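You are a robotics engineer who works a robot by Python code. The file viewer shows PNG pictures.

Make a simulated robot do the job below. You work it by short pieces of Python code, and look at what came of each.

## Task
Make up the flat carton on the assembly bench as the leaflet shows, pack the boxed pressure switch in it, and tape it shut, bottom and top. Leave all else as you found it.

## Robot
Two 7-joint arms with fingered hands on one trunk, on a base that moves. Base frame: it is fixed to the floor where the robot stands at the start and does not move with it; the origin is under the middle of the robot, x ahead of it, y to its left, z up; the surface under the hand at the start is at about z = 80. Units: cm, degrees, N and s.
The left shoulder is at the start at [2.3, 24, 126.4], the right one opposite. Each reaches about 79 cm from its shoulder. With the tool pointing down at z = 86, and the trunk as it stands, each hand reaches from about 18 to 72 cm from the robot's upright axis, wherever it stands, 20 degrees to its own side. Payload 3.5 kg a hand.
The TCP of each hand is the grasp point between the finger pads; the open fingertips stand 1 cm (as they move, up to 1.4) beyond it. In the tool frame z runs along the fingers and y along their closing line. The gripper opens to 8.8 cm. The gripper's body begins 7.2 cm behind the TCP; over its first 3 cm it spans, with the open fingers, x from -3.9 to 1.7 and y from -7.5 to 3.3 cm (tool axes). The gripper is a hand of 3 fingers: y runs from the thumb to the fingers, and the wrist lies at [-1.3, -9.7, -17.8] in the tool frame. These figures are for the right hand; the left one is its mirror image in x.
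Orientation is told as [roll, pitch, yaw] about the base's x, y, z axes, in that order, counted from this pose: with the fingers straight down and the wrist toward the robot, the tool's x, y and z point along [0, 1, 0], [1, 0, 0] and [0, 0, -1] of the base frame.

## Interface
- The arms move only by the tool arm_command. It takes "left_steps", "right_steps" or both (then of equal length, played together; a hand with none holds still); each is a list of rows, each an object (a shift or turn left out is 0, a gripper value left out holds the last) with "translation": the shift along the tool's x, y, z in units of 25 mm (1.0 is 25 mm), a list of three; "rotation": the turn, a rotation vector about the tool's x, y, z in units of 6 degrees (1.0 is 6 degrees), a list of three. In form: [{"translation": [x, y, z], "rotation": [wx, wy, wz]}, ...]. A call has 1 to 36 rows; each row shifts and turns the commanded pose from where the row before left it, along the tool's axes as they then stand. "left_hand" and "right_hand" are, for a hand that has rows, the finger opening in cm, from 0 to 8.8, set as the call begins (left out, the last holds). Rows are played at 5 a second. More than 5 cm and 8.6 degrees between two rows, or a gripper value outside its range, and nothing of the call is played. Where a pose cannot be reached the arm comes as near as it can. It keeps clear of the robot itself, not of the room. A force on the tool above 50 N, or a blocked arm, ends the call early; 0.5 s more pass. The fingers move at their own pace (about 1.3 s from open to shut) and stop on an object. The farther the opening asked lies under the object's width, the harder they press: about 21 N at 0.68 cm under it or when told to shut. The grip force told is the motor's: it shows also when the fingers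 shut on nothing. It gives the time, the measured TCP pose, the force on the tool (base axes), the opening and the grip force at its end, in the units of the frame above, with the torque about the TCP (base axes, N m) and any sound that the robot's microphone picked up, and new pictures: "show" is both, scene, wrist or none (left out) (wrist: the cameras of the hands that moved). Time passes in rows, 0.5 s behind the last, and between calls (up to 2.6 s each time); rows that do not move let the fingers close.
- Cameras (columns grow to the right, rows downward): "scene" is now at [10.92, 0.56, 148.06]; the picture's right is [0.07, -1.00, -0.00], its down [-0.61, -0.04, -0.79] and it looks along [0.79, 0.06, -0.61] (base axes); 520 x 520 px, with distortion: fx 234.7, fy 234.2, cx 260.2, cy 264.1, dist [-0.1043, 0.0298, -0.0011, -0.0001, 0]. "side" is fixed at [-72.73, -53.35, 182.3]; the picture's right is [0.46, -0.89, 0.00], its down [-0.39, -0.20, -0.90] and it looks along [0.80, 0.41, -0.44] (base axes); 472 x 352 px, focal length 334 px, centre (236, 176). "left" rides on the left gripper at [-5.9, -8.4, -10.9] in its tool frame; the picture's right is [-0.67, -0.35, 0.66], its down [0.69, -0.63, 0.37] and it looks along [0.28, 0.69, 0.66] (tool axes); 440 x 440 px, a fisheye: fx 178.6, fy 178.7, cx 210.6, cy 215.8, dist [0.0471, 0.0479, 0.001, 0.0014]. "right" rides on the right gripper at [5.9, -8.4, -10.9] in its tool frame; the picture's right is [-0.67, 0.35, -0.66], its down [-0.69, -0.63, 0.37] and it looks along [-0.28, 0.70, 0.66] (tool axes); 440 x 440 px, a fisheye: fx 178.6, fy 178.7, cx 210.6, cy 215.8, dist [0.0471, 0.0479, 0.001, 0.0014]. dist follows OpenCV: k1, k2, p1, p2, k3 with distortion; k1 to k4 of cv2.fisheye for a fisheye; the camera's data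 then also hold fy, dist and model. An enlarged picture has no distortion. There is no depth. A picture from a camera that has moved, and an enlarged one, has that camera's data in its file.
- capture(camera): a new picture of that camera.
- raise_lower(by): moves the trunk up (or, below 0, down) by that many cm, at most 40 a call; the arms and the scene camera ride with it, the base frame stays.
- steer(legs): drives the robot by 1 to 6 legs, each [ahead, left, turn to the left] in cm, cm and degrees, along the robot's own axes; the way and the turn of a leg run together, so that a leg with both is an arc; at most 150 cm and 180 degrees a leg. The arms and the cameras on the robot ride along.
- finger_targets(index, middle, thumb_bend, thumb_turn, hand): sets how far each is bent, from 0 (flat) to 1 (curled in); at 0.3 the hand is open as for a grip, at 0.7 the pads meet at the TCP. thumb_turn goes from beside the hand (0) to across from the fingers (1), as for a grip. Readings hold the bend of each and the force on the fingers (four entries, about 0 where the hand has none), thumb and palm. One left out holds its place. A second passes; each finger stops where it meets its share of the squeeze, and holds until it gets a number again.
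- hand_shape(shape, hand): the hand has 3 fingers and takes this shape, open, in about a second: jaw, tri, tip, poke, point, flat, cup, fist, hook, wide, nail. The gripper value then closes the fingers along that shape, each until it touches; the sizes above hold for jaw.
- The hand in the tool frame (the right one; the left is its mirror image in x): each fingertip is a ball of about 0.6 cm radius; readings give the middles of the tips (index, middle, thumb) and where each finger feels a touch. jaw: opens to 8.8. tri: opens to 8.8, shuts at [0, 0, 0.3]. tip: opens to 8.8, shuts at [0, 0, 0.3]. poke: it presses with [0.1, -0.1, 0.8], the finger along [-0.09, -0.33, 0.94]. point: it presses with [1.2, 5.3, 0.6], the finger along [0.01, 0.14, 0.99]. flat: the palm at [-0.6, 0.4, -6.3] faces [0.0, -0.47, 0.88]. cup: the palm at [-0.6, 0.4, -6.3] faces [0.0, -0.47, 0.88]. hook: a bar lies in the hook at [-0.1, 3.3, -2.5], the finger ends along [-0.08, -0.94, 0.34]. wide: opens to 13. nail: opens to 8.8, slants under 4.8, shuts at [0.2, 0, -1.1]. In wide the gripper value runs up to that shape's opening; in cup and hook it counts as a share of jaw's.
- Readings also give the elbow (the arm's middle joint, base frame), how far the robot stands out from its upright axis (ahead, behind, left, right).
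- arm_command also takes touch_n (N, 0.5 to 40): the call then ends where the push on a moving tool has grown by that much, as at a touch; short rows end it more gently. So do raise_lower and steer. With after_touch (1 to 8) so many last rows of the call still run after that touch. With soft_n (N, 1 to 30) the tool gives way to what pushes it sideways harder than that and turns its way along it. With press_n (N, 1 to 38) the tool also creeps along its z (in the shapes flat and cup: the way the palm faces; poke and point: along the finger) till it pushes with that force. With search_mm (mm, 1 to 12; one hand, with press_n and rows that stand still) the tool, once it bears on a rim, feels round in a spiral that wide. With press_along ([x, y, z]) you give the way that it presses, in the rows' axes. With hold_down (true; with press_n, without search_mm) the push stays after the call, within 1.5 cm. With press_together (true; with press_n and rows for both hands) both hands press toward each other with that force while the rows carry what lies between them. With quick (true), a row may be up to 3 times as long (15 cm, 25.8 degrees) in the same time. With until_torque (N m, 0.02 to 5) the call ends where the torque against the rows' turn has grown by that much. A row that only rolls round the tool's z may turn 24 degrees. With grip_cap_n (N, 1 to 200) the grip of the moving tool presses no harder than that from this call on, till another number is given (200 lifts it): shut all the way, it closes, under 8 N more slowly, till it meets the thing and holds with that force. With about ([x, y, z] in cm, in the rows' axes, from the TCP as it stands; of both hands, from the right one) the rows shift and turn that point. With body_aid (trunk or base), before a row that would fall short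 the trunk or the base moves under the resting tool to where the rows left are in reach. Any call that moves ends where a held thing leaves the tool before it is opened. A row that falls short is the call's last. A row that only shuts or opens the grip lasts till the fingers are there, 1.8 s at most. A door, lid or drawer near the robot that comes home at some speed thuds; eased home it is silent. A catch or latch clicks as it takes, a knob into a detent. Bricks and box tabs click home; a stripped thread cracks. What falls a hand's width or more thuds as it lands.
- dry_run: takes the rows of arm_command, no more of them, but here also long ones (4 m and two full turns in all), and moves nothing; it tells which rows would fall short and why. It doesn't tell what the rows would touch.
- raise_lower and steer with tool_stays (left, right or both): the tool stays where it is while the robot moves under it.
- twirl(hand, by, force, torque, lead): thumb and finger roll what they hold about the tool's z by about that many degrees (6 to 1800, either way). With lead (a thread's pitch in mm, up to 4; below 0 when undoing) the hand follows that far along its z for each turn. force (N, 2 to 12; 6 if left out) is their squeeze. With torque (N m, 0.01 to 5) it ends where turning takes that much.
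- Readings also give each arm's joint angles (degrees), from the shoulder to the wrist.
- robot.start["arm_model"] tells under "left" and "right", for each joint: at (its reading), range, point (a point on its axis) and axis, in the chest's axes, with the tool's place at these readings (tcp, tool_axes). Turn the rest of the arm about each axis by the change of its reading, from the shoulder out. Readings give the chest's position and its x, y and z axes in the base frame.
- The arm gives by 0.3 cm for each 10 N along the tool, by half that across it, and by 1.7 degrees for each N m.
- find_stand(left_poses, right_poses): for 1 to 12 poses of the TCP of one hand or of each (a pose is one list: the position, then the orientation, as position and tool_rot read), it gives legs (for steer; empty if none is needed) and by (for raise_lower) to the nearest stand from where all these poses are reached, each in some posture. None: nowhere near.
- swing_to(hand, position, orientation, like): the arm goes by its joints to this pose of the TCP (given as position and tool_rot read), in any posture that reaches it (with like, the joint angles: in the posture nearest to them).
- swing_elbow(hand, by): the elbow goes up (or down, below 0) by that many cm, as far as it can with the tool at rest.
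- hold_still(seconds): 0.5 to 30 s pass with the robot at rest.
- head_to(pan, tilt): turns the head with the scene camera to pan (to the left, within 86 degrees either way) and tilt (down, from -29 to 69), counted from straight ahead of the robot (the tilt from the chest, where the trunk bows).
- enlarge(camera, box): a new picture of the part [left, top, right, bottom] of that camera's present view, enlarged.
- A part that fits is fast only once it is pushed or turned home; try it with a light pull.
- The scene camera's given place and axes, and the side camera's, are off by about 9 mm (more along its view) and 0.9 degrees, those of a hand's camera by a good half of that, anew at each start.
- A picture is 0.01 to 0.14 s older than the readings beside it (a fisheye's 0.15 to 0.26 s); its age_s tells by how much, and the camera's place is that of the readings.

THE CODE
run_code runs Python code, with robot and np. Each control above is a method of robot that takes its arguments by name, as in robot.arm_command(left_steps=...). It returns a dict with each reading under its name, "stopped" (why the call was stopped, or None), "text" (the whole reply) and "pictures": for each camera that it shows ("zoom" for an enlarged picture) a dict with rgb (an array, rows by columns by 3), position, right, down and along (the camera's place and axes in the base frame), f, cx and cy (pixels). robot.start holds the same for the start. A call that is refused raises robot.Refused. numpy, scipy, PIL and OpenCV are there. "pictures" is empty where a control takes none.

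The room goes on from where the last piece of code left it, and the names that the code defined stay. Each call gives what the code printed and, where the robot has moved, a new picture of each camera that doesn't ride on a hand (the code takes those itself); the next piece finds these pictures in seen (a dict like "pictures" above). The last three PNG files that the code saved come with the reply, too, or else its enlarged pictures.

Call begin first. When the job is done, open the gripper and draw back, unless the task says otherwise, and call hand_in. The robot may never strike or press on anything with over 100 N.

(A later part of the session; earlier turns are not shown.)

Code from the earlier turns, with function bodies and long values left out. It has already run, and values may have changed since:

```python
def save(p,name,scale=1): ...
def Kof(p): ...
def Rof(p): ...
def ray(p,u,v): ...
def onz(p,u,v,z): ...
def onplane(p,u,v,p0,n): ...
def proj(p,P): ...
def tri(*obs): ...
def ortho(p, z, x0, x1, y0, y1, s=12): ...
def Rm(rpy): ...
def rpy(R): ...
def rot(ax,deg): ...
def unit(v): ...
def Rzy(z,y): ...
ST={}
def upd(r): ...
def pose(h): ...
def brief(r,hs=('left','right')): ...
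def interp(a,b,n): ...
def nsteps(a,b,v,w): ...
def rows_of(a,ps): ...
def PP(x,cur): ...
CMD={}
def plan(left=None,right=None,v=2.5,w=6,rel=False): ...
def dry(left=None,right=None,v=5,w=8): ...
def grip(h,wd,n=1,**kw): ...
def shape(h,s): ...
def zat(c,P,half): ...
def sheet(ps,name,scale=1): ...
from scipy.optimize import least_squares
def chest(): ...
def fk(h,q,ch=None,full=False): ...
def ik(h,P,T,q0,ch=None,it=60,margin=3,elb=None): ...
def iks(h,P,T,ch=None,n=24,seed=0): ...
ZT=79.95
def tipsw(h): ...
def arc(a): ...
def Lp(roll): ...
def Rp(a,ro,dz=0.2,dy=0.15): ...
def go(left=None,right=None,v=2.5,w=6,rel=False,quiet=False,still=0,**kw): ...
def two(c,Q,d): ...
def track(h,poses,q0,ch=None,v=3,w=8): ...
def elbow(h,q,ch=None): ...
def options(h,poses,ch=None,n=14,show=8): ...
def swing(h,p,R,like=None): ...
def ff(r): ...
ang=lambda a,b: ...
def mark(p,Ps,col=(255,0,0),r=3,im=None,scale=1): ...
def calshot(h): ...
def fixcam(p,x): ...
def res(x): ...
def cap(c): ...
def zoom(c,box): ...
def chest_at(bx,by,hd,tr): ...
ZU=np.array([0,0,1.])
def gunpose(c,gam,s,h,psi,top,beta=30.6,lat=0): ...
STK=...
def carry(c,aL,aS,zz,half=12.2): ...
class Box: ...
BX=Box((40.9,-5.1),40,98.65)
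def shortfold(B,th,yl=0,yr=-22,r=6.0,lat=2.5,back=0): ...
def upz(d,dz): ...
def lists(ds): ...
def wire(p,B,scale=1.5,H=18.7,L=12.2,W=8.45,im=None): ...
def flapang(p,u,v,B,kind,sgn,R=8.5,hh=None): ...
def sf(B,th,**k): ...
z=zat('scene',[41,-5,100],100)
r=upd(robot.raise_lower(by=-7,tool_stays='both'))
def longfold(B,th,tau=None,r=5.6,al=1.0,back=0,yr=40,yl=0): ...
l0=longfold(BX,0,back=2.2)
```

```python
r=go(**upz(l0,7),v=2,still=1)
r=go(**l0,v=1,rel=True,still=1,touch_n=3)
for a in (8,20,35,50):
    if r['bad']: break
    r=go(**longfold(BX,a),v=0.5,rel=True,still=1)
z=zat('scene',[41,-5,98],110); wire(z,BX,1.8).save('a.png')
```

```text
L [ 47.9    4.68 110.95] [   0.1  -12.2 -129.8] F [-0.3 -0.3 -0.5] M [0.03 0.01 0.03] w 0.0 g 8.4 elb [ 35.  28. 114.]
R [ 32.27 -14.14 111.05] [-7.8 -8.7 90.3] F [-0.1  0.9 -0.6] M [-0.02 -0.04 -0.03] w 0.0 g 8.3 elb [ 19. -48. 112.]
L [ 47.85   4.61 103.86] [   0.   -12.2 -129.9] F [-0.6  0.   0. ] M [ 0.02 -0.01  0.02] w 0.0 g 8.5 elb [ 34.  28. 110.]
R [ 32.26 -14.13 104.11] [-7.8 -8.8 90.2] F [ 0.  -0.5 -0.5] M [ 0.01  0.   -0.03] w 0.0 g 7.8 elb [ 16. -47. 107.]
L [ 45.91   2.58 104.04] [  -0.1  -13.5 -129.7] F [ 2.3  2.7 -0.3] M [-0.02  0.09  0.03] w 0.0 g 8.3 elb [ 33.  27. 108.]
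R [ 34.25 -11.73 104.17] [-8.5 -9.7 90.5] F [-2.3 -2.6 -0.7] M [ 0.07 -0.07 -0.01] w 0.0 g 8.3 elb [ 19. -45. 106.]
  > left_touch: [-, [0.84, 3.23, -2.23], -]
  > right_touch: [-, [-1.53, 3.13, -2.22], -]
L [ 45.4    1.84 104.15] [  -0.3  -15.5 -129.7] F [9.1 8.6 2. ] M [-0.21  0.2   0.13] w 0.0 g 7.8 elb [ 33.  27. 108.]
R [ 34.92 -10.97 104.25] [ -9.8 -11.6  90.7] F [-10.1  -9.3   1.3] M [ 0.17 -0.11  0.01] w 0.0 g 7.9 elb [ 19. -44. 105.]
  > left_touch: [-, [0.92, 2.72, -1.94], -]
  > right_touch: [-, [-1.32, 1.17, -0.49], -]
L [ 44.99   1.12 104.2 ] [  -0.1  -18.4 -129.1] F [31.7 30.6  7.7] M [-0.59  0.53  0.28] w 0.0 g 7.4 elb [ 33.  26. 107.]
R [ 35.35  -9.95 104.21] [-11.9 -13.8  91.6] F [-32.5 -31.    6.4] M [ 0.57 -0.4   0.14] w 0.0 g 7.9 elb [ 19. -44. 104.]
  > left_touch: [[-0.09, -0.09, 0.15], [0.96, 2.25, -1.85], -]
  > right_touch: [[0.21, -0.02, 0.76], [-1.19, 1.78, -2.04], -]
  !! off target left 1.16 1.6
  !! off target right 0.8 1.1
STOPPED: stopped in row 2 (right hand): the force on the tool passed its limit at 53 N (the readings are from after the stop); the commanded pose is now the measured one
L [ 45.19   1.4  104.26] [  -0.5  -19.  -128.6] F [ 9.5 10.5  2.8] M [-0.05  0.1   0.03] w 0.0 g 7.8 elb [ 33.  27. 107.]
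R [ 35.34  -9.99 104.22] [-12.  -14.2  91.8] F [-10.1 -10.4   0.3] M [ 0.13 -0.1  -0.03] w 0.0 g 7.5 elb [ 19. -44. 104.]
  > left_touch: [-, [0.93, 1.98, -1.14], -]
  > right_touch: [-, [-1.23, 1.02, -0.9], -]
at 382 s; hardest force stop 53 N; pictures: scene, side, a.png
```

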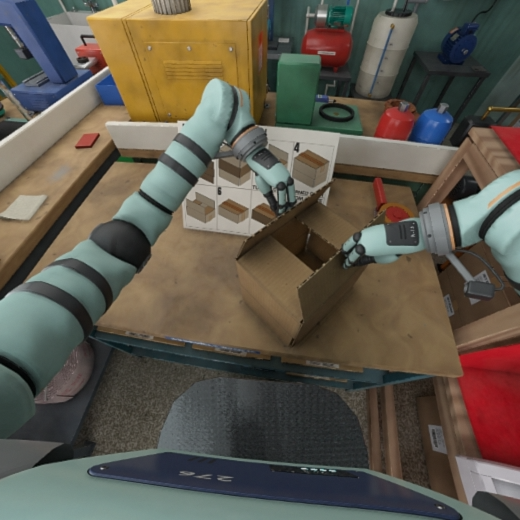

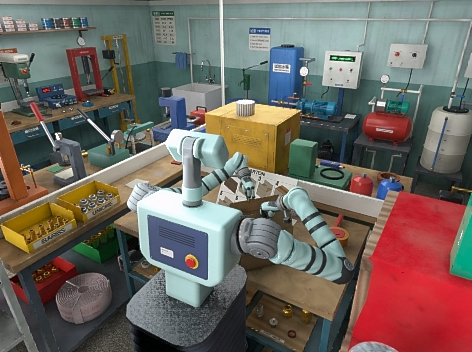

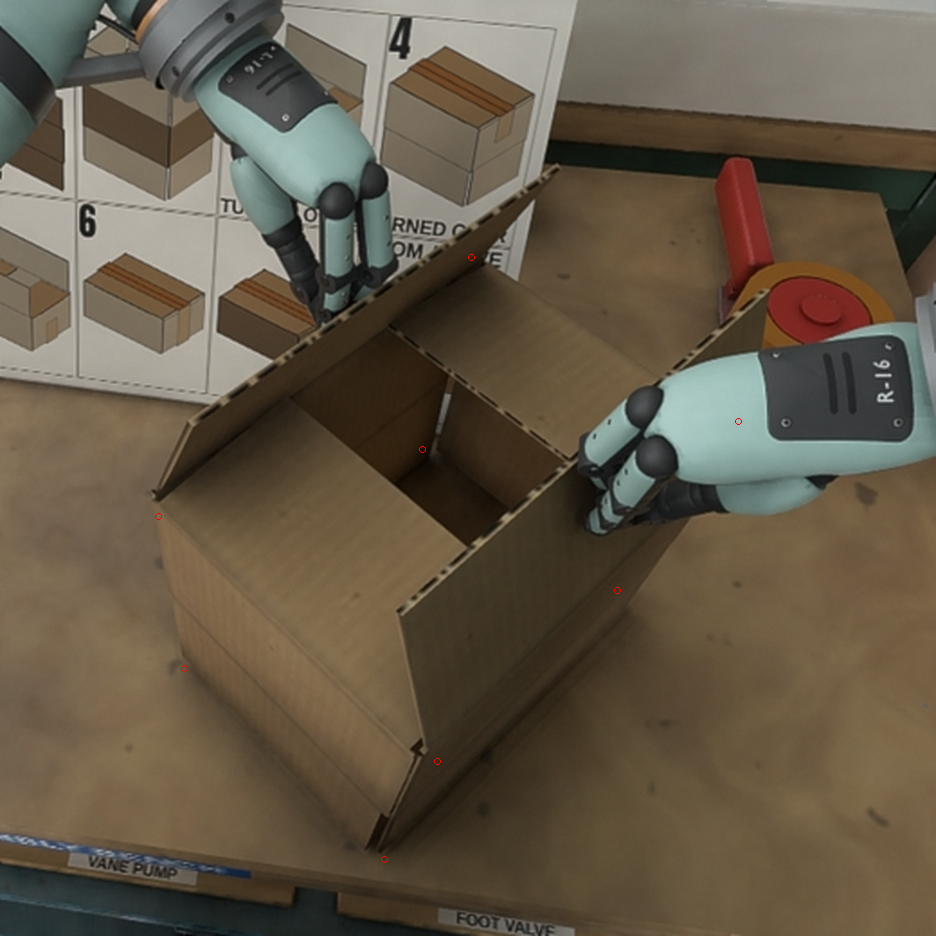

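```python
r=go(**lists([longfold(BX,10),longfold(BX,0,back=2.5)]),v=0.5,still=1)
r=go(**upz(l0,9),v=1.5,rel=True,quiet=True)
go(left=([38,22,116],Rm([0,0,-80])),right=([44,-22,116],Rm([0,0,100])),quiet=True)
z=zat('scene',[41,-5,98],110); wire(z,BX,2).save('a.png')
```

```text
L [ 47.79   4.7  104.13] [   0.1  -11.9 -130.2] F [-0.5 -0.7 -0.4] M [ 0.01 -0.02 -0.04] w 0.0 g 7.9 elb [ 34.  28. 110.]
R [ 32.07 -14.04 104.29] [-7.4 -8.5 90.7] F [-0.3  0.8  0.2] M [ 0.02  0.03 -0.01] w 0.0 g 7.9 elb [ 16. -47. 107.]
at 393 s; pictures: scene, side, a.png
```

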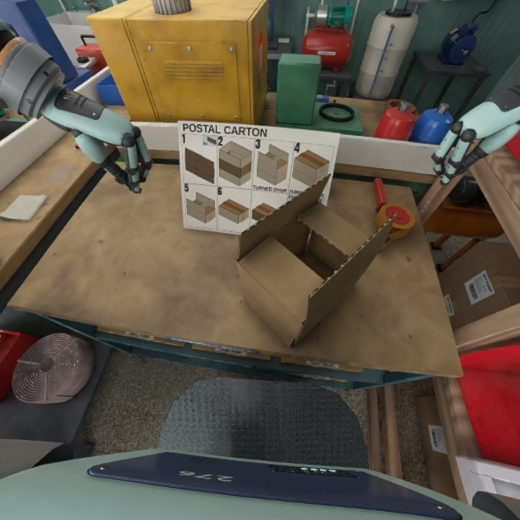

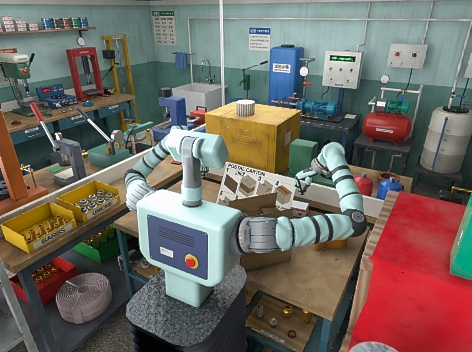

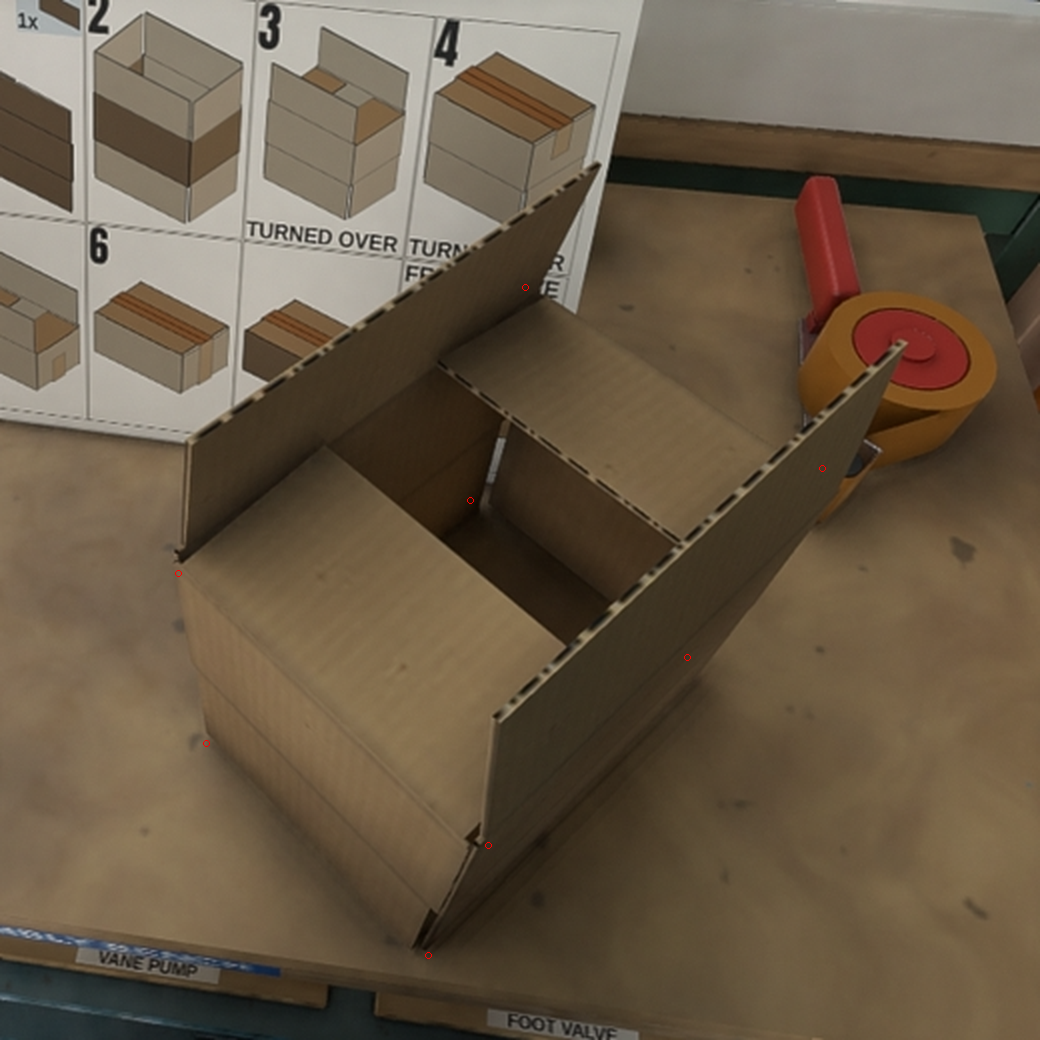

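```python
BX=Box((40.8,-5.2),41.3,98.65)
def sf(B,th,**k):
    d=shortfold(B,th,lat=2.8,**k); d['left']=(d['left'][0]-2.2*B.n,d['left'][1]); return d
r=go(**lists([upz(sf(BX,80),11)]),v=2,quiet=True)
r=go(**lists([sf(BX,80)]),v=1,rel=True,quiet=True,touch_n=5)
for a in (100,115,122,128):
    if r['bad']: break
    r=go(**sf(BX,a),v=0.4,rel=True,touch_n=8)
a1=zat('scene',[41,-5,98],110)
r=go(**lists([sf(BX,100),upz(sf(BX,100),5),upz(sf(BX,100),14)]),v=0.8,rel=True,quiet=True)
go(left=([38,22,116],Rm([0,0,-80])),right=([44,-22,116],Rm([0,0,100])),quiet=True)
z=zat('scene',[41,-5,98],110); wire(z,BX,2).save('a.png'); save(a1,'b.png',1.5)
```

```text
L [36.   -0.36 98.18] [  0.3   0.3 -41.1] F [0.3 0.8 2.7] M [-0.02  0.01 -0.05] w 0.0 g 7.6 elb [ 32.  34. 108.]
R [47.85 -7.41 98.3 ] [ -0.4   0.3 116.8] F [-0.6 -0.4  2.5] M [-0.02  0.   -0.01] w 0.0 g 8.3 elb [ 31. -32. 108.]
L [35.93 -0.27 96.72] [  0.3   0.2 -41.1] F [0.8 0.1 4.6] M [ 0.02 -0.02  0.  ] w 0.0 g 8.6 elb [ 32.  35. 107.]
R [48.02 -7.53 96.82] [ -0.4   0.2 116.8] F [-1.8 -0.7  2.5] M [-0.02  0.01  0.03] w 0.0 g 7.6 elb [ 31. -32. 107.]
L [35.64  0.01 96.07] [  0.3   0.2 -41.1] F [ 1.2 -0.3  5.4] M [-0.05 -0.01  0.02] w 0.0 g 7.4 elb [ 31.  35. 107.]
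R [48.01 -7.71 96.24] [ -0.4   0.2 116.8] F [-1.1  0.6  3.5] M [ 0.04 -0.04  0.01] w 0.0 g 4.9 elb [ 31. -32. 107.]
L [35.57  0.01 95.53] [  0.4   0.1 -41.1] F [ 2.  -0.7  4.7] M [ 0.    0.02 -0.02] w 0.0 g 7.8 elb [ 31.  35. 106.]
R [48.19 -8.01 95.73] [ -0.4   0.2 116.7] F [-0.9  0.7  4.3] M [ 0.01 -0.04  0.03] w 0.0 g 5.7 elb [ 30. -32. 107.]
at 418 s; pictures: scene, side, a.png, b.png
```

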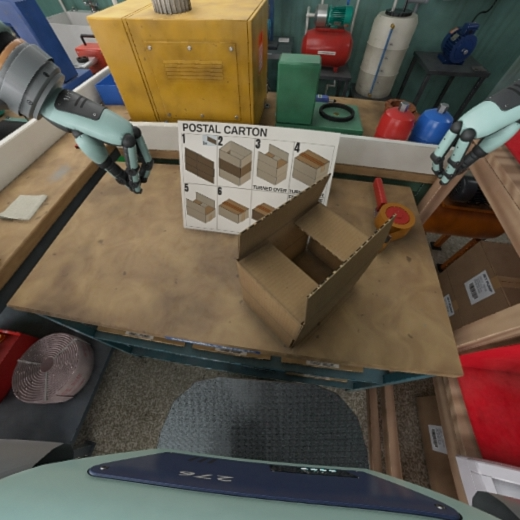

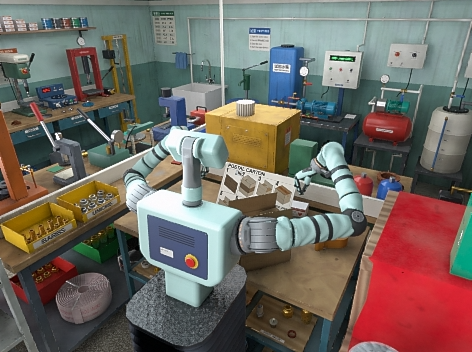

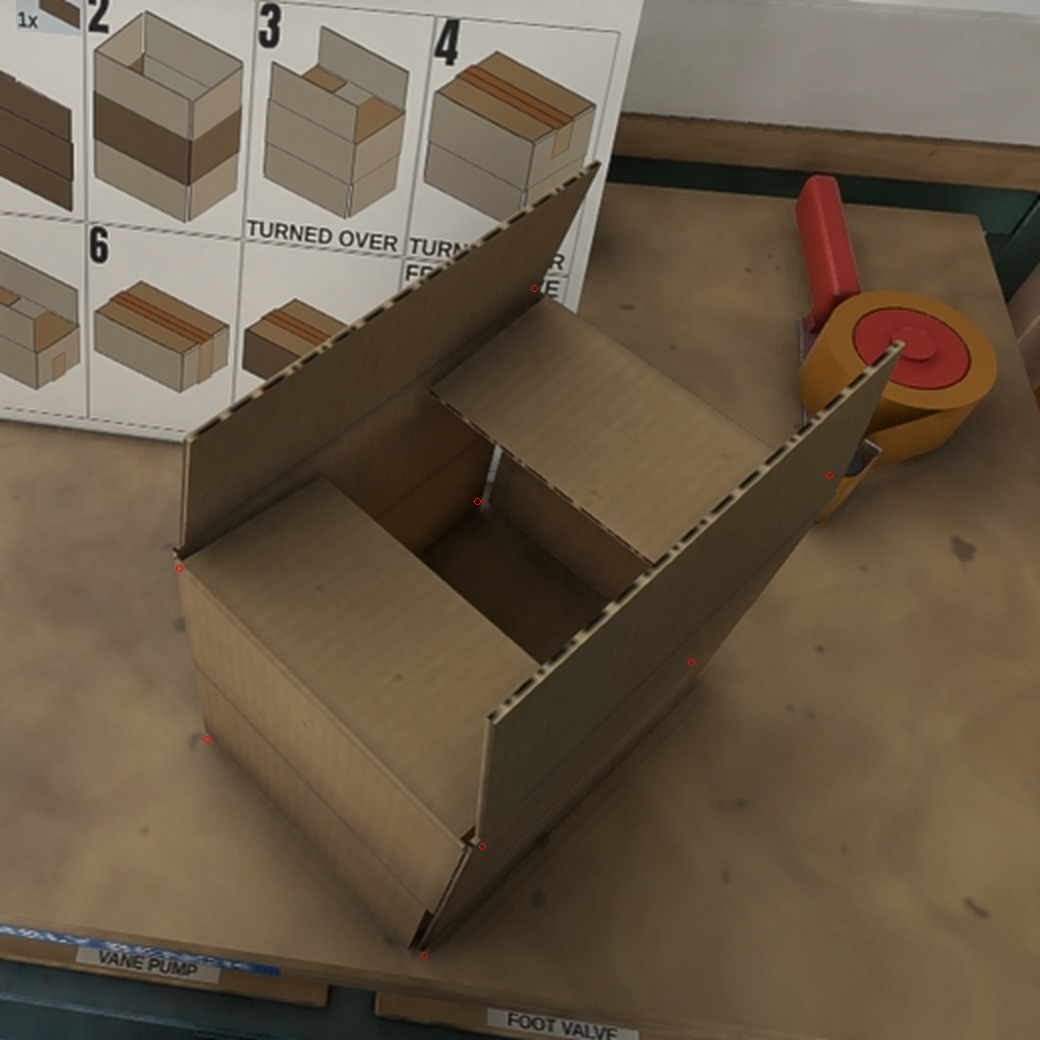

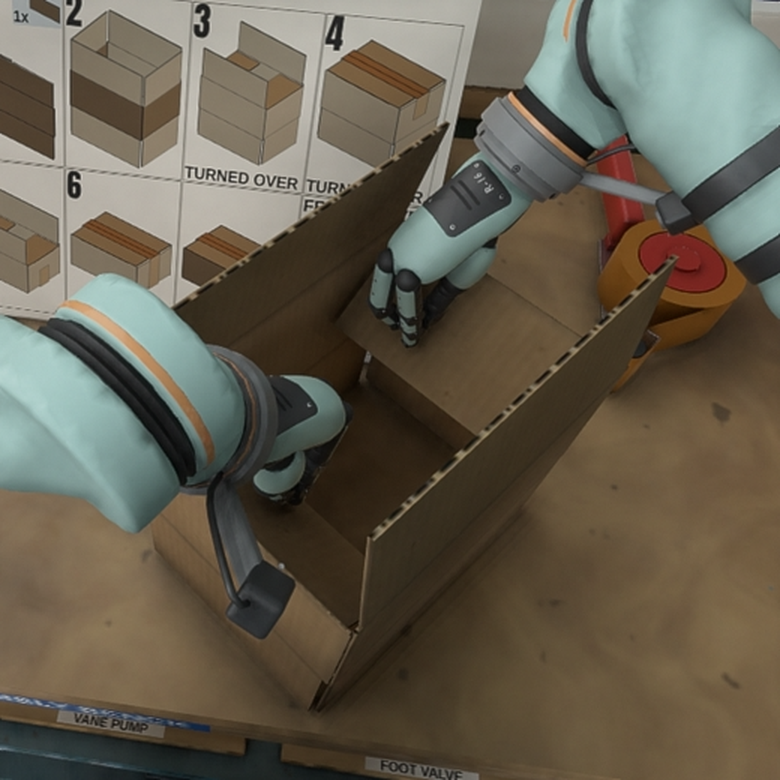

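```python
def fitbox(p,obs,B0,free_top=True,scale=2,extra=None):
    # obs: list of ((a,b,h or ('z',zabs)),(u,v))
    def pts(x):
        B=Box(x[:2],x[2],x[3] if free_top else B0.top); out=[]
        for (a,b,h),_ in obs:
            P_=B.P(a*x[4],b*x[5],0 if isinstance(h,tuple) else h)
            if isinstance(h,tuple): P_[2]=h[1]
            out.append(P_)
        return B,np.array(out)
    f=lambda x: np.r_[(proj(p,pts(x)[1])*scale-np.array([o[1] for o in obs])).ravel()/3,(x[4]-1)/0.02,(x[5]-1)/0.02,(x[3]-B0.top)/2]
    s=least_squares(f,[B0.c[0],B0.c[1],B0.gam,B0.top,1,1]); print('fit',s.x,'res',np.round(f(s.x)[:-3]*3)); return pts(s.x)[0]
Zb=('z',ZT)
obs=[((12.05,8.3,-0.1),(177,550)),((12.05,-8.3,-0.1),(471,829)),((11.75,-8.45,Zb),(424,949)),((-12.05,8.0,-0.2),(544,297)),((-11.75,8.15,Zb),(478,511)),((12.2,8.0,('z',ZT+0.35)),(207,733)),((12.2,-8.0,('z',ZT+0.35)),(410,946))]
B2=fitbox(z,obs,BX)
for uv,sg in (((322,477),1),((431,391),-1)):
    f1=B2.loc(onplane(z,uv[0]/2,uv[1]/2,B2.P(0,8.0,0),B2.n)); print(f1,np.degrees(np.arctan2(12.05-sg*f1[0],f1[2]+0.25)))
```

```text
fit [40.69 -5.01 43.18 99.22  0.98  1.01] res [ 3.  1. -0.  4. -3. -2. -1. -4. -0.  0.  2. -1. -1. -1.]
[ 3.69  8.   -1.77] 100.29154567096012
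[-3.68  8.   -1.38] 97.66563327990661
at 418 s; pictures: none, as the robot has not moved
```

```python
BX=Box((40.7,-5.05),42.8,99.25)
l0=longfold(BX,8,back=2.2)
r=go(**upz(l0,7),v=2,quiet=True)
r=go(**l0,v=1,rel=True,touch_n=3,quiet=True)
for a in (15,30,45,60):
    if r['bad']: break
    r=go(**longfold(BX,a),v=0.5,rel=True,touch_n=9)
    if max(np.linalg.norm(r['left_force']),np.linalg.norm(r['right_force']))>13: break
z=zat('scene',[41,-5,98],110); wire(z,BX,1.8,H=19.3).save('a.png')
```

```text
L [ 45.66   1.76 104.89] [  -0.1  -13.8 -132.8] F [ 2.4  1.9 -0.6] M [-0.04  0.    0.02] w 0.0 g 8.3 elb [ 34.  27. 109.]
R [ 34.1  -10.92 104.93] [ -9.1 -10.5  88. ] F [-2.1 -0.8 -0.1] M [-0.01  0.   -0.03] w 0.0 g 8.1 elb [ 20. -45. 107.]
  > left_touch: [-, [0.89, 2.72, -1.48], -]
  > right_touch: [-, [-1.34, 1.68, -0.4], -]
L [ 44.62   0.78 104.65] [  -0.2  -15.8 -132.5] F [ 4.1  3.4 -0.1] M [0.   0.   0.03] w 0.0 g 8.4 elb [ 34.  26. 108.]
R [ 35.15  -9.75 104.93] [-10.7 -12.4  88.3] F [-2.3 -3.2  1.4] M [0.06 0.   0.  ] w 0.0 g 7.5 elb [ 20. -44. 106.]
  > left_touch: [-, [0.89, 1.48, -0.19], -]
  > right_touch: [-, [-1.2, 1.36, -0.19], -]
L [ 43.72  -0.4  104.13] [  -0.1  -17.9 -132.7] F [4.9 2.9 2.6] M [ 0.03 -0.03  0.03] w 0.0 g 8.0 elb [ 34.  26. 107.]
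R [ 36.19  -8.47 104.25] [-12.4 -13.9  88.7] F [-4.4 -4.7  0.9] M [ 0.   -0.03 -0.04] w 0.0 g 8.2 elb [ 21. -43. 104.]
  > left_touch: [-, [0.9, 1.39, 0.05], -]
  > right_touch: [-, [-0.89, -0.08, 0.27], -]
L [ 42.82  -1.35 103.03] [  -0.2  -20.3 -132.5] F [4.7 3.1 4. ] M [ 0.07 -0.05 -0.05] w 0.0 g 8.0 elb [ 32.  26. 106.]
R [ 37.12  -7.53 103.19] [-13.6 -15.7  89. ] F [-2.9 -3.4  2.6] M [-0.03  0.    0.  ] w 0.0 g 7.7 elb [ 20. -42. 103.]
at 433 s; pictures: scene, side, a.png
```

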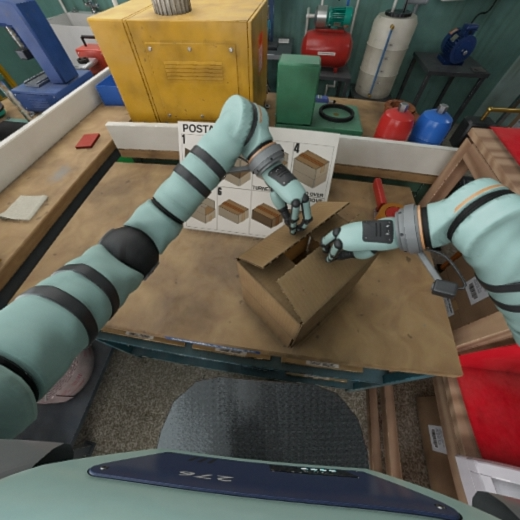

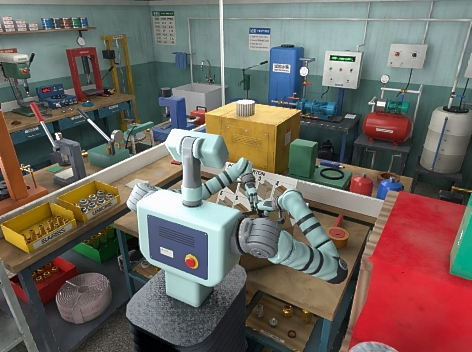

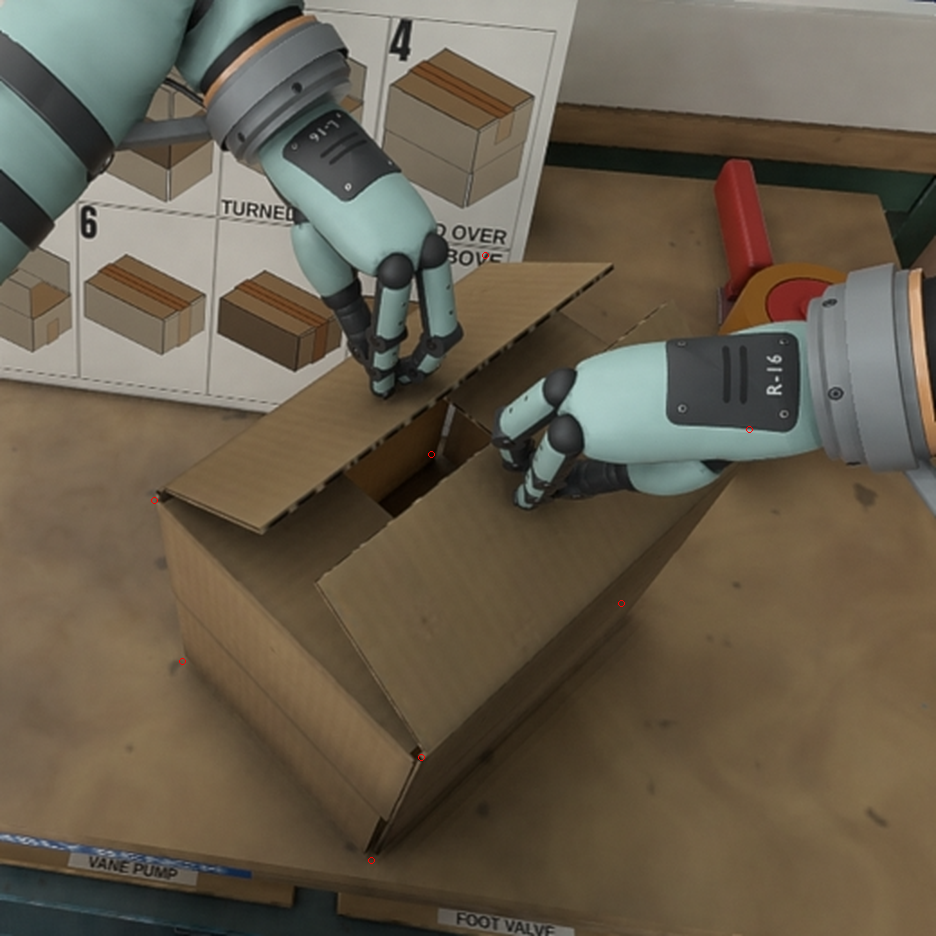

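```python
for a in (72,82,87,90,93):
    r=go(**longfold(BX,a),v=0.3,rel=True,touch_n=8,still=0)
    if r['bad'] or max(np.linalg.norm(r['left_force']),np.linalg.norm(r['right_force']))>10: break
print(a)
z=zat('scene',[41,-5,98],110); wire(z,BX,2,H=19.3).save('a.png')
```

```text
L [ 42.44  -1.72 102.21] [  -0.2  -21.9 -132.9] F [4.6 2.7 4. ] M [ 0.06 -0.04  0.  ] w 0.0 g 7.7 elb [ 32.  25. 105.]
R [ 37.69  -6.89 102.14] [-15.  -16.8  89.4] F [-3.2 -3.1  4.3] M [-0.07  0.05 -0.01] w 0.0 g 8.3 elb [ 20. -41. 101.]
  > left_touch: [-, -, [-0.07, -0.71, 0.78]]
  > right_touch: [-, -, [0.22, -0.37, 0.69]]
L [ 42.08  -2.16 101.28] [  -0.1  -23.8 -132.7] F [2.1 1.8 5.2] M [ 0.05 -0.06  0.  ] w 0.0 g 8.3 elb [ 32.  25. 104.]
R [ 37.92  -6.5  101.34] [-16.1 -17.9  89.8] F [-1.6 -2.6  4.2] M [-0.06  0.    0.  ] w 0.0 g 8.1 elb [ 19. -41. 100.]
  > left_touch: [-, -, [-0.05, -0.33, 0.61]]
  > right_touch: [-, -, [0.09, -0.28, 0.61]]
L [ 41.93  -2.25 100.79] [  -0.2  -24.5 -132.7] F [1.  1.2 4.8] M [0. 0. 0.] w 0.0 g 8.1 elb [ 31.  25. 105.]
R [ 38.2   -6.45 100.83] [-16.6 -18.5  89.9] F [-0.9 -2.1  5.4] M [-0.05  0.   -0.01] w 0.0 g 8.3 elb [ 19. -40. 100.]
  > left_touch: [-, -, [0.04, -0.33, 0.54]]
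  > right_touch: [-, -, [-0.03, -0.19, 0.59]]
L [ 41.74  -2.43 100.69] [   0.   -24.4 -132.7] F [2.3 0.6 4.5] M [ 0.02 -0.05 -0.01] w 0.0 g 7.8 elb [ 31.  24. 104.]
R [ 38.11  -6.29 100.6 ] [-17.  -19.2  90.2] F [-1.7 -1.5  4.6] M [ 0.   -0.01  0.01] w 0.0 g 8.3 elb [ 18. -40.  99.]
  > left_touch: [-, -, [0.01, -0.23, 0.46]]
L [ 41.84  -2.6  100.36] [  -0.1  -24.5 -132.9] F [ 1.6 -0.2  5.4] M [-0.02 -0.03  0.  ] w 0.0 g 8.0 elb [ 31.  25. 104.]
R [ 38.27  -6.46 100.34] [-17.  -19.2  90.2] F [-1.  -1.5  3.4] M [-0.05  0.   -0.01] w 0.0 g 8.5 elb [ 18. -40.  99.]
93
at 439 s; pictures: scene, side, a.png
```

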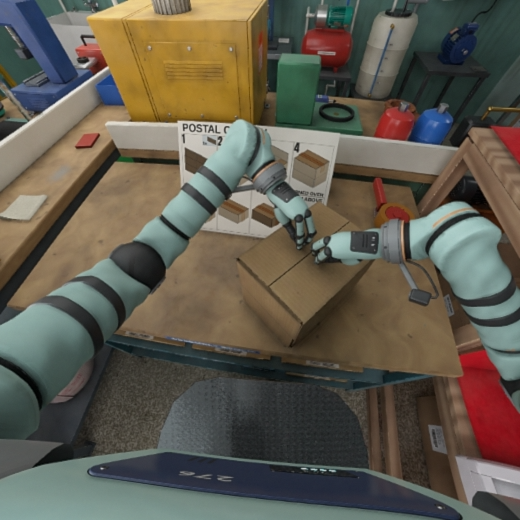

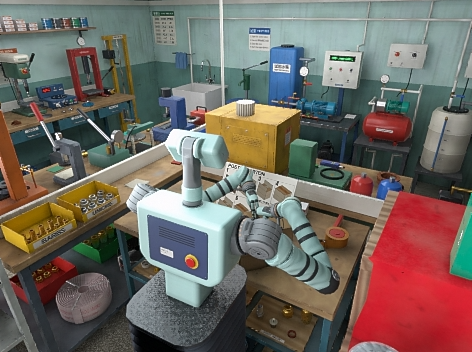

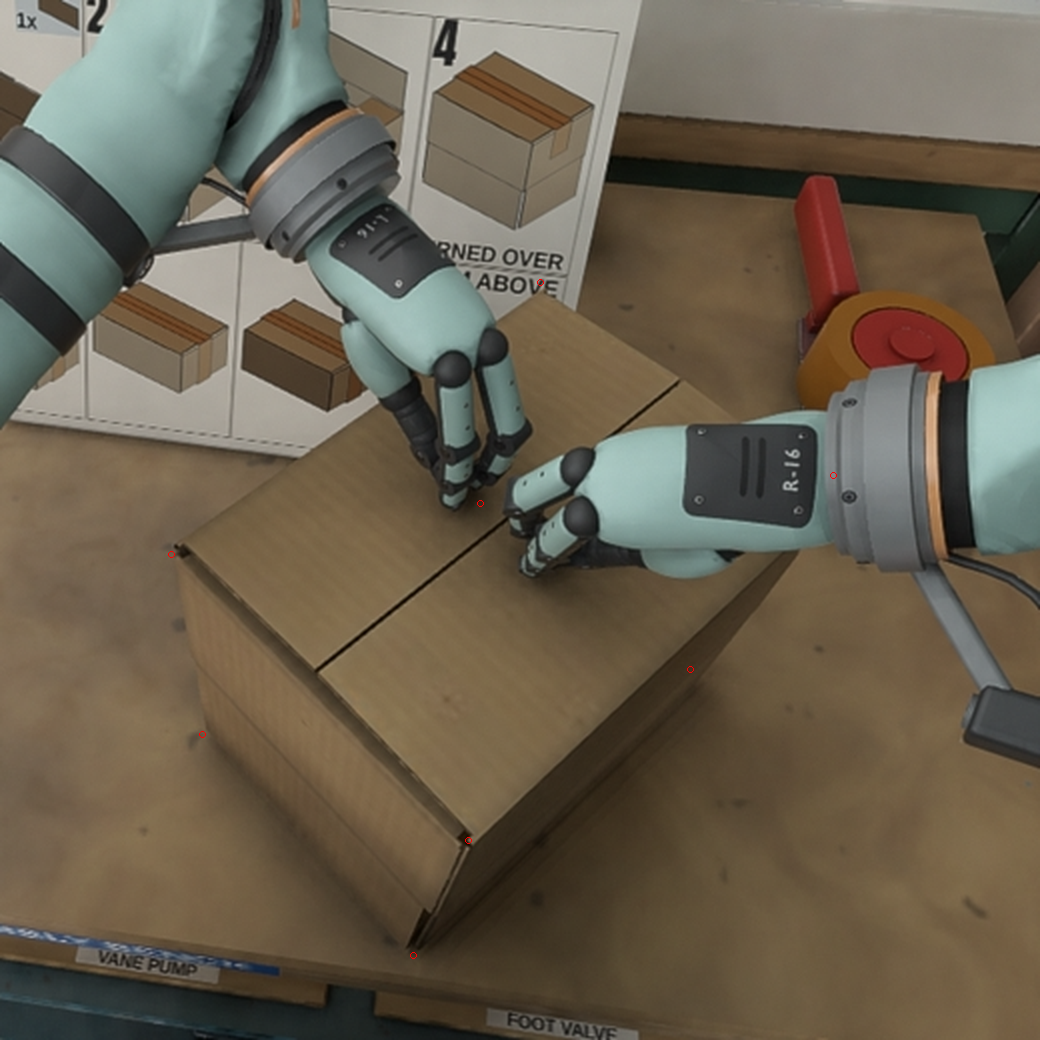

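```python
Z5=z
print(tipsw('left'),tipsw('right'))
for a in (95,97,99):
    r=go(**longfold(BX,a),v=0.15,rel=True,touch_n=5,still=2); print(tipsw('left')[:,2],tipsw('right')[:,2])
    if r['bad'] or max(np.linalg.norm(r['left_force']),np.linalg.norm(r['right_force']))>9: break
z=zat('scene',[41,-5,98],110); ortho(z,99.1,22,60,-24,14,26).save('a.png')
```

```text
[[ 41.09  -2.48 100.09]
 [ 42.26  -3.48 100.16]
 [ 41.94  -2.62 100.15]] [[ 37.86  -6.05  99.94]
 [ 39.18  -6.37 100.34]
 [ 38.46  -6.56 100.15]]
L [ 41.7   -2.53 100.16] [  -0.1  -24.5 -132.9] F [-1.   0.4  2.4] M [0.01 0.03 0.  ] w 0.0 g 7.6 elb [ 31.  25. 104.]
R [ 38.2  -6.3 100.2] [-17.1 -19.1  90. ] F [-0.2 -0.7  2.5] M [-0.02 -0.03 -0.01] w 0.0 g 7.8 elb [ 18. -40.  99.]
[100.02  99.96  99.76] [ 99.75 100.23 100.01]
L [ 41.67  -2.53 100.05] [   0.   -24.6 -132.8] F [-0.1  0.6  5.1] M [ 0.   -0.02 -0.02] w 0.0 g 8.0 elb [ 31.  25. 104.]
R [38.28 -6.28 99.96] [-17.1 -19.1  90. ] F [0.  0.  3.2] M [-0.04  0.01 -0.04] w 0.0 g 8.2 elb [ 18. -40.  98.]
[99.91 99.85 99.65] [ 99.66 100.02  99.72]
L [ 41.65  -2.56 100.04] [   0.   -24.5 -132.9] F [2.4 2.7 8. ] M [ 0.07 -0.03 -0.01] w 0.0 g 7.9 elb [ 31.  25. 104.]
R [38.21 -6.19 99.8 ] [-17.1 -19.1  90. ] F [-0.9 -1.   5. ] M [ 0.02  0.03 -0.01] w 0.0 g 7.9 elb [ 18. -40.  99.]
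  > left_touch: [-, -, [-0.07, -0.28, 0.56]]
[99.9  99.84 99.64] [99.5  99.84 99.56]
at 446 s; pictures: scene, side, a.png
```

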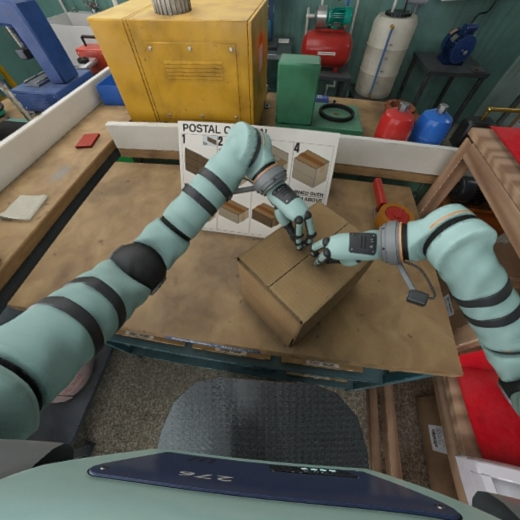

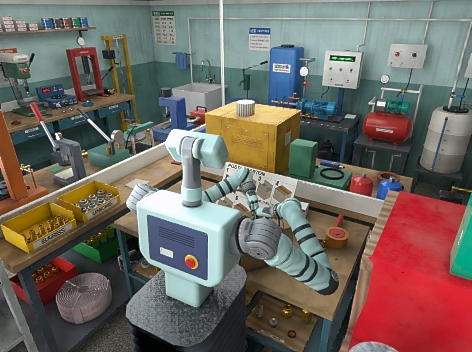

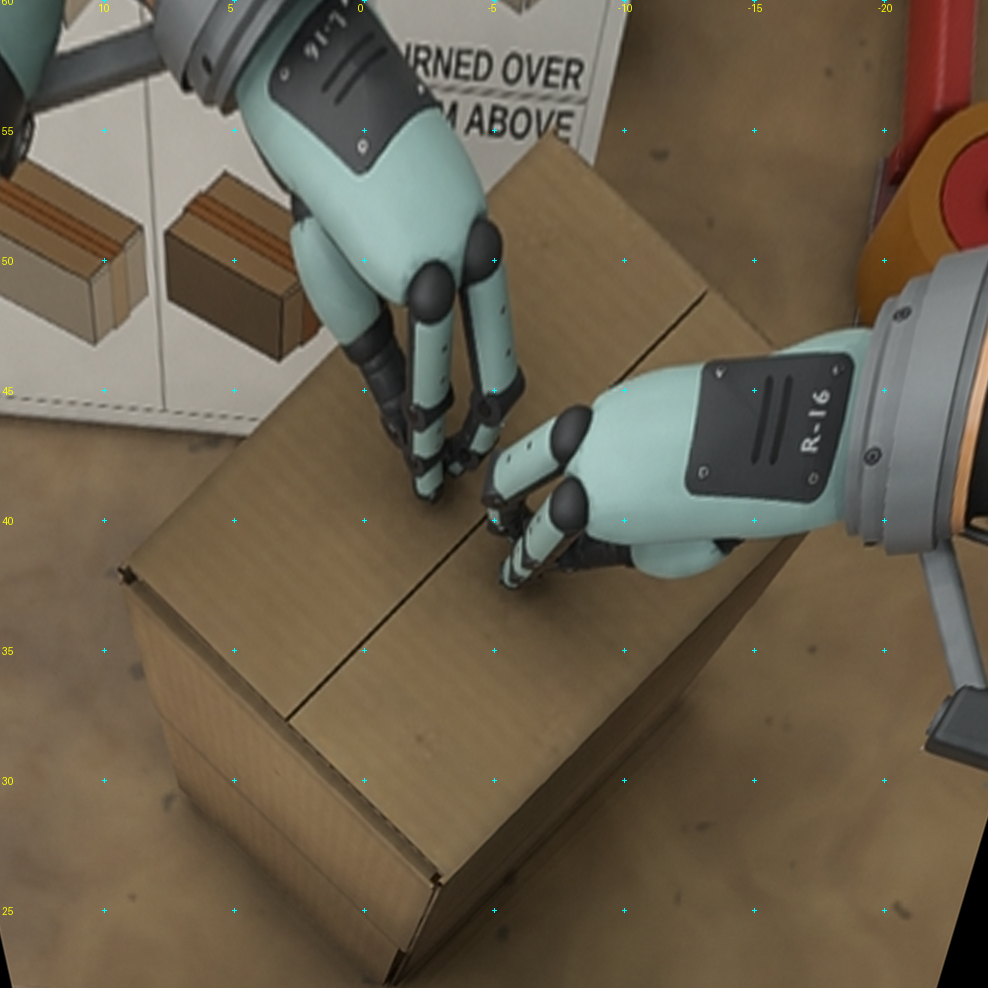

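```python
BX=Box((40.52,-5.12),44.4,99.1)
r=go(**lists([longfold(BX,a) for a in (85,70,55,42)]),v=0.6,rel=True,quiet=True)
r=go(**upz(longfold(BX,42,back=1.5),8),v=1.5,rel=True,quiet=True)
go(left=([40,16,114],Rm([0,0,-120])),right=([46,-24,110],Rm([0,0,50])),quiet=True)
r=upd(robot.raise_lower(by=-2,tool_stays='both')); CMD.clear(); print(r['chest position'],r['trunk travel left (down, up)'])
z=zat('scene',[41,-5,98],110); wire(z,BX,2,H=19.15).save('a.png')
Rg=Rm([0,0,-33.4]); GP=np.array([66.15,-34.9,82.9])
dry(right=[([54,-28,102],Rm([0,0,10])),([64,-34,92],Rg),(GP,Rg)])
```

```text
[0.53, 2.07, 118.02] [-25.9, 19.6]
every row is in reach
right fingertips at the last pose, as now bent (base frame): [[66.6, -34.6, 82.6], [65.8, -35.8, 82.5], [65.8, -34.9, 82.6]]
at 460 s; pictures: scene, side, a.png
```

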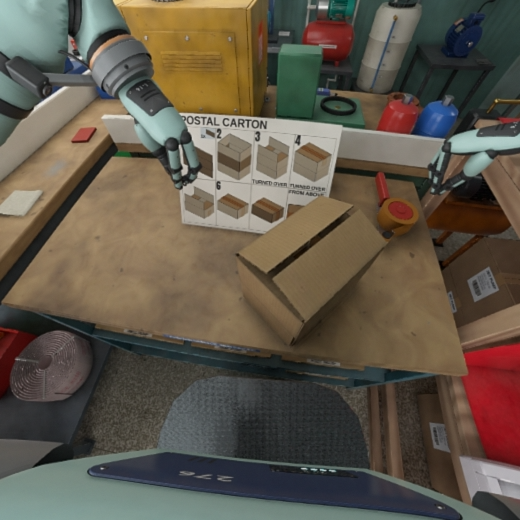

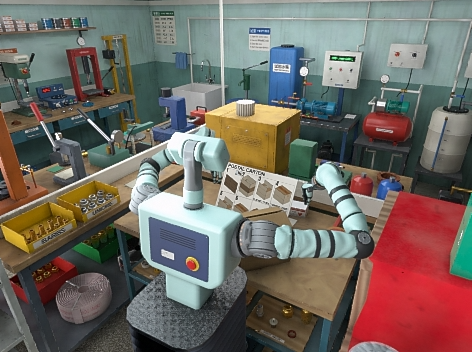

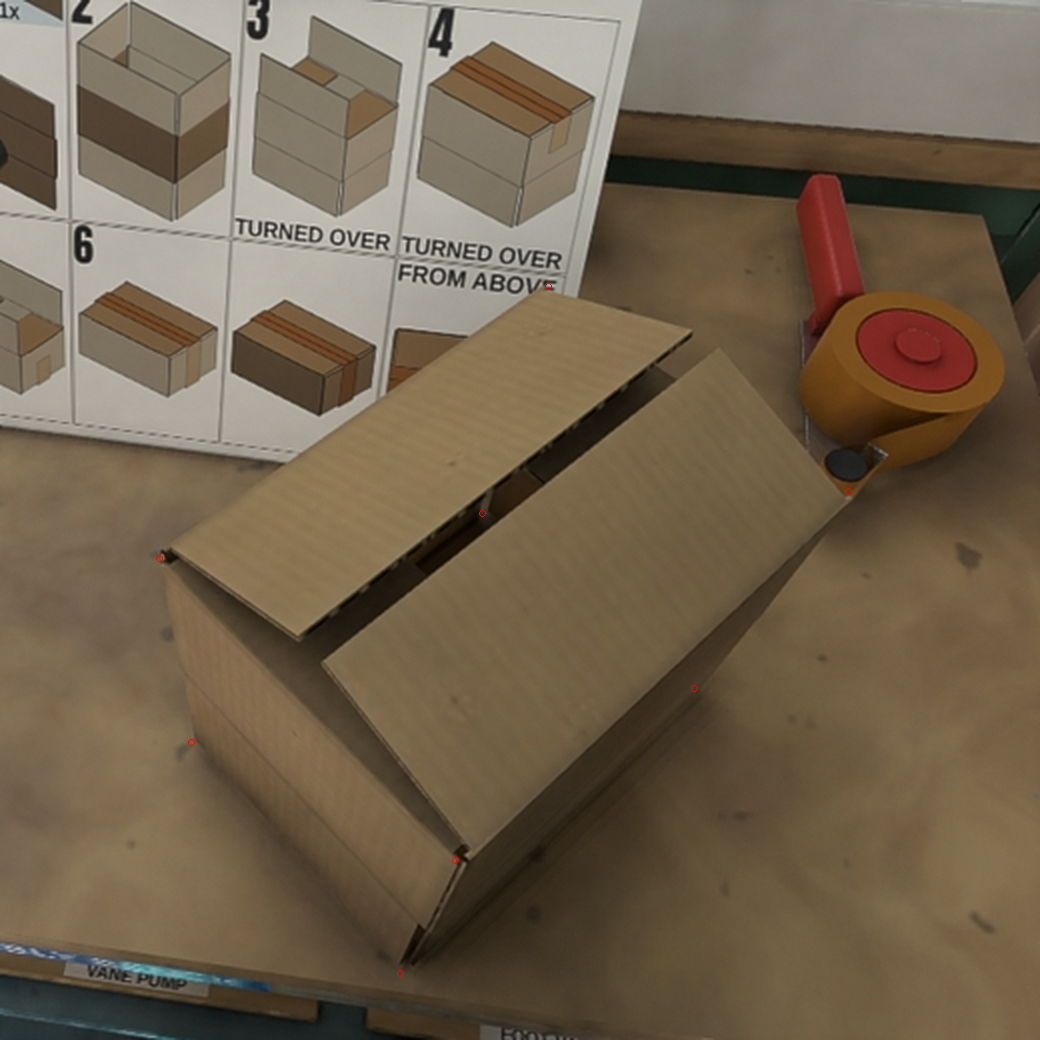

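```python
def dryrows(**W):
    rw={}
    for h,ps in W.items():
        cur=pose(h); out=[]
        for x in ps: out.append(PP(x,out[-1] if out else cur))
        rw[h+'_steps']=rows_of(cur,out)
    r=robot.dry_run(**rw); print(r['text']); return r
def gp(B,s,h,psi,lat=0): return gunpose(B.c[:2],B.gam,s,h,psi,B.top,lat=lat)
nn=BX.n
pick=[([54,-28,102],Rm([0,0,10])),([64,-34,92],Rg),(GP,Rg),([64,-34,92],Rg),([56,-30,101],Rm([0,0,15])),([55,-28,107],Rm([0,-45,46])),gp(BX,-19,0,85)]
dryrows(right=pick+[gp(BX,*k) for k in STK])
print(flapang(z,500/2,485/2,BX,'l',1,R=8.3),flapang(z,500/2,523/2,BX,'l',-1,R=8.3))
Rh=Rzy(-ZU,-BX.n)
dryrows(left=[(BX.P(6.5,0,10),Rh),(BX.P(6.5,0,1),Rh),(BX.P(6.5,0,6),Rh),(BX.P(0,7,1),Rh)])
print(ST['right_joint angles'])
```

```text
every row is in reach
right fingertips at the last pose, as now bent (base frame): [[32.6, 2.0, 106.5], [33.6, 1.1, 106.1], [33.0, 1.6, 105.8]]
[ 69.1 154. ] [59.3 81.3]
every row is in reach
left fingertips at the last pose, as now bent (base frame): [[45.0, 0.2, 99.8], [46.0, -0.9, 99.8], [45.9, 0.1, 99.9]]
[49.8, 74.0, -16.2, 111.7, 124.0, -95.2, 23.6]
at 462 s; pictures: scene, side
```

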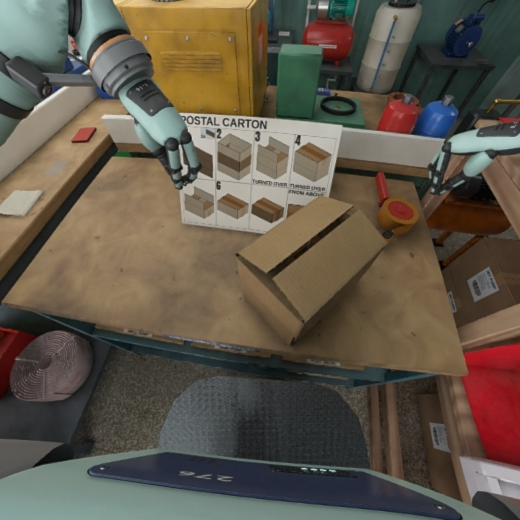

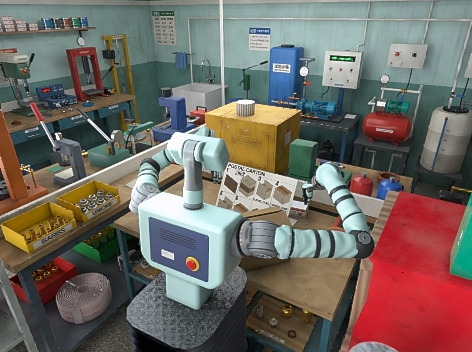

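```python
r=go(left=[(BX.P(6.8,0,11),Rh),(BX.P(6.8,0,4.5),Rh)],left_hand=5.5,grip_cap_n=200,v=1.5,still=1)
for h_ in (3,2,1.4,1.0,0.8):
    r=go(left=(BX.P(6.8,0,h_),Rh),v=0.3,rel=True,touch_n=9,still=0); print(r['left_finger forces'])
    if r['bad'] or r['left_force'][2]>13: break
z=zat('scene',[41,-5,98],110); wire(z,BX,2,H=19.15).save('a.png')
```

```text
L [ 35.71  -0.32 103.61] [  -0.4   -0.2 -134.1] F [ 0.2 -0.6  0. ] M [0.   0.   0.02] w 5.51 g 0.1 elb [ 35.  31. 111.]
L [ 35.64  -0.43 102.04] [  -0.2   -0.2 -134. ] F [-0.9  0.3  0.2] M [0.03 0.   0.  ] w 5.51 g 0.1 elb [ 34.  31. 110.]
[0.0, 0.1, 0.0, 0.0, 0.0, 0.1]
L [ 35.61  -0.45 101.16] [  -0.2   -0.3 -134. ] F [-1.1 -1.   3.4] M [-0.03 -0.01 -0.04] w 5.51 g 0.0 elb [ 34.  31. 109.]
  > left_touch: [-, [1.01, 3.27, 1.06], [-0.06, -3.45, 0.92]]
[0.0, 1.5, 0.0, 0.0, 1.3, 0.0]
L [ 35.61  -0.36 100.53] [  -0.2   -0.2 -133.9] F [ 0.6 -1.1  5. ] M [-0.04  0.    0.05] w 5.54 g 0.2 elb [ 34.  32. 109.]
  > left_touch: [-, [0.95, 3.44, 1.04], [-0.15, -3.73, 0.91]]
[0.0, 2.6, 0.1, 0.1, 2.3, 0.0]
L [ 35.66  -0.47 100.44] [  -0.2   -0.2 -133.9] F [-1.5  0.1  5.2] M [-0.05  0.01 -0.05] w 5.54 g 0.0 elb [ 34.  32. 109.]
  > left_touch: [-, [0.86, 3.36, 0.99], [-0.28, -3.79, 0.9]]
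[0.1, 2.6, 0.0, 0.1, 3.0, 0.0]
L [ 35.52  -0.41 100.05] [  -0.2   -0.3 -134. ] F [-0.2  0.9  5.7] M [ 0.   -0.05 -0.02] w 5.53 g 0.0 elb [ 34.  31. 109.]
  > left_touch: [-, [0.89, 3.34, 1.07], [-0.37, -3.78, 0.87]]
[0.1, 3.2, 0.0, 0.0, 3.2, 0.0]
at 474 s; pictures: scene, side, a.png
```

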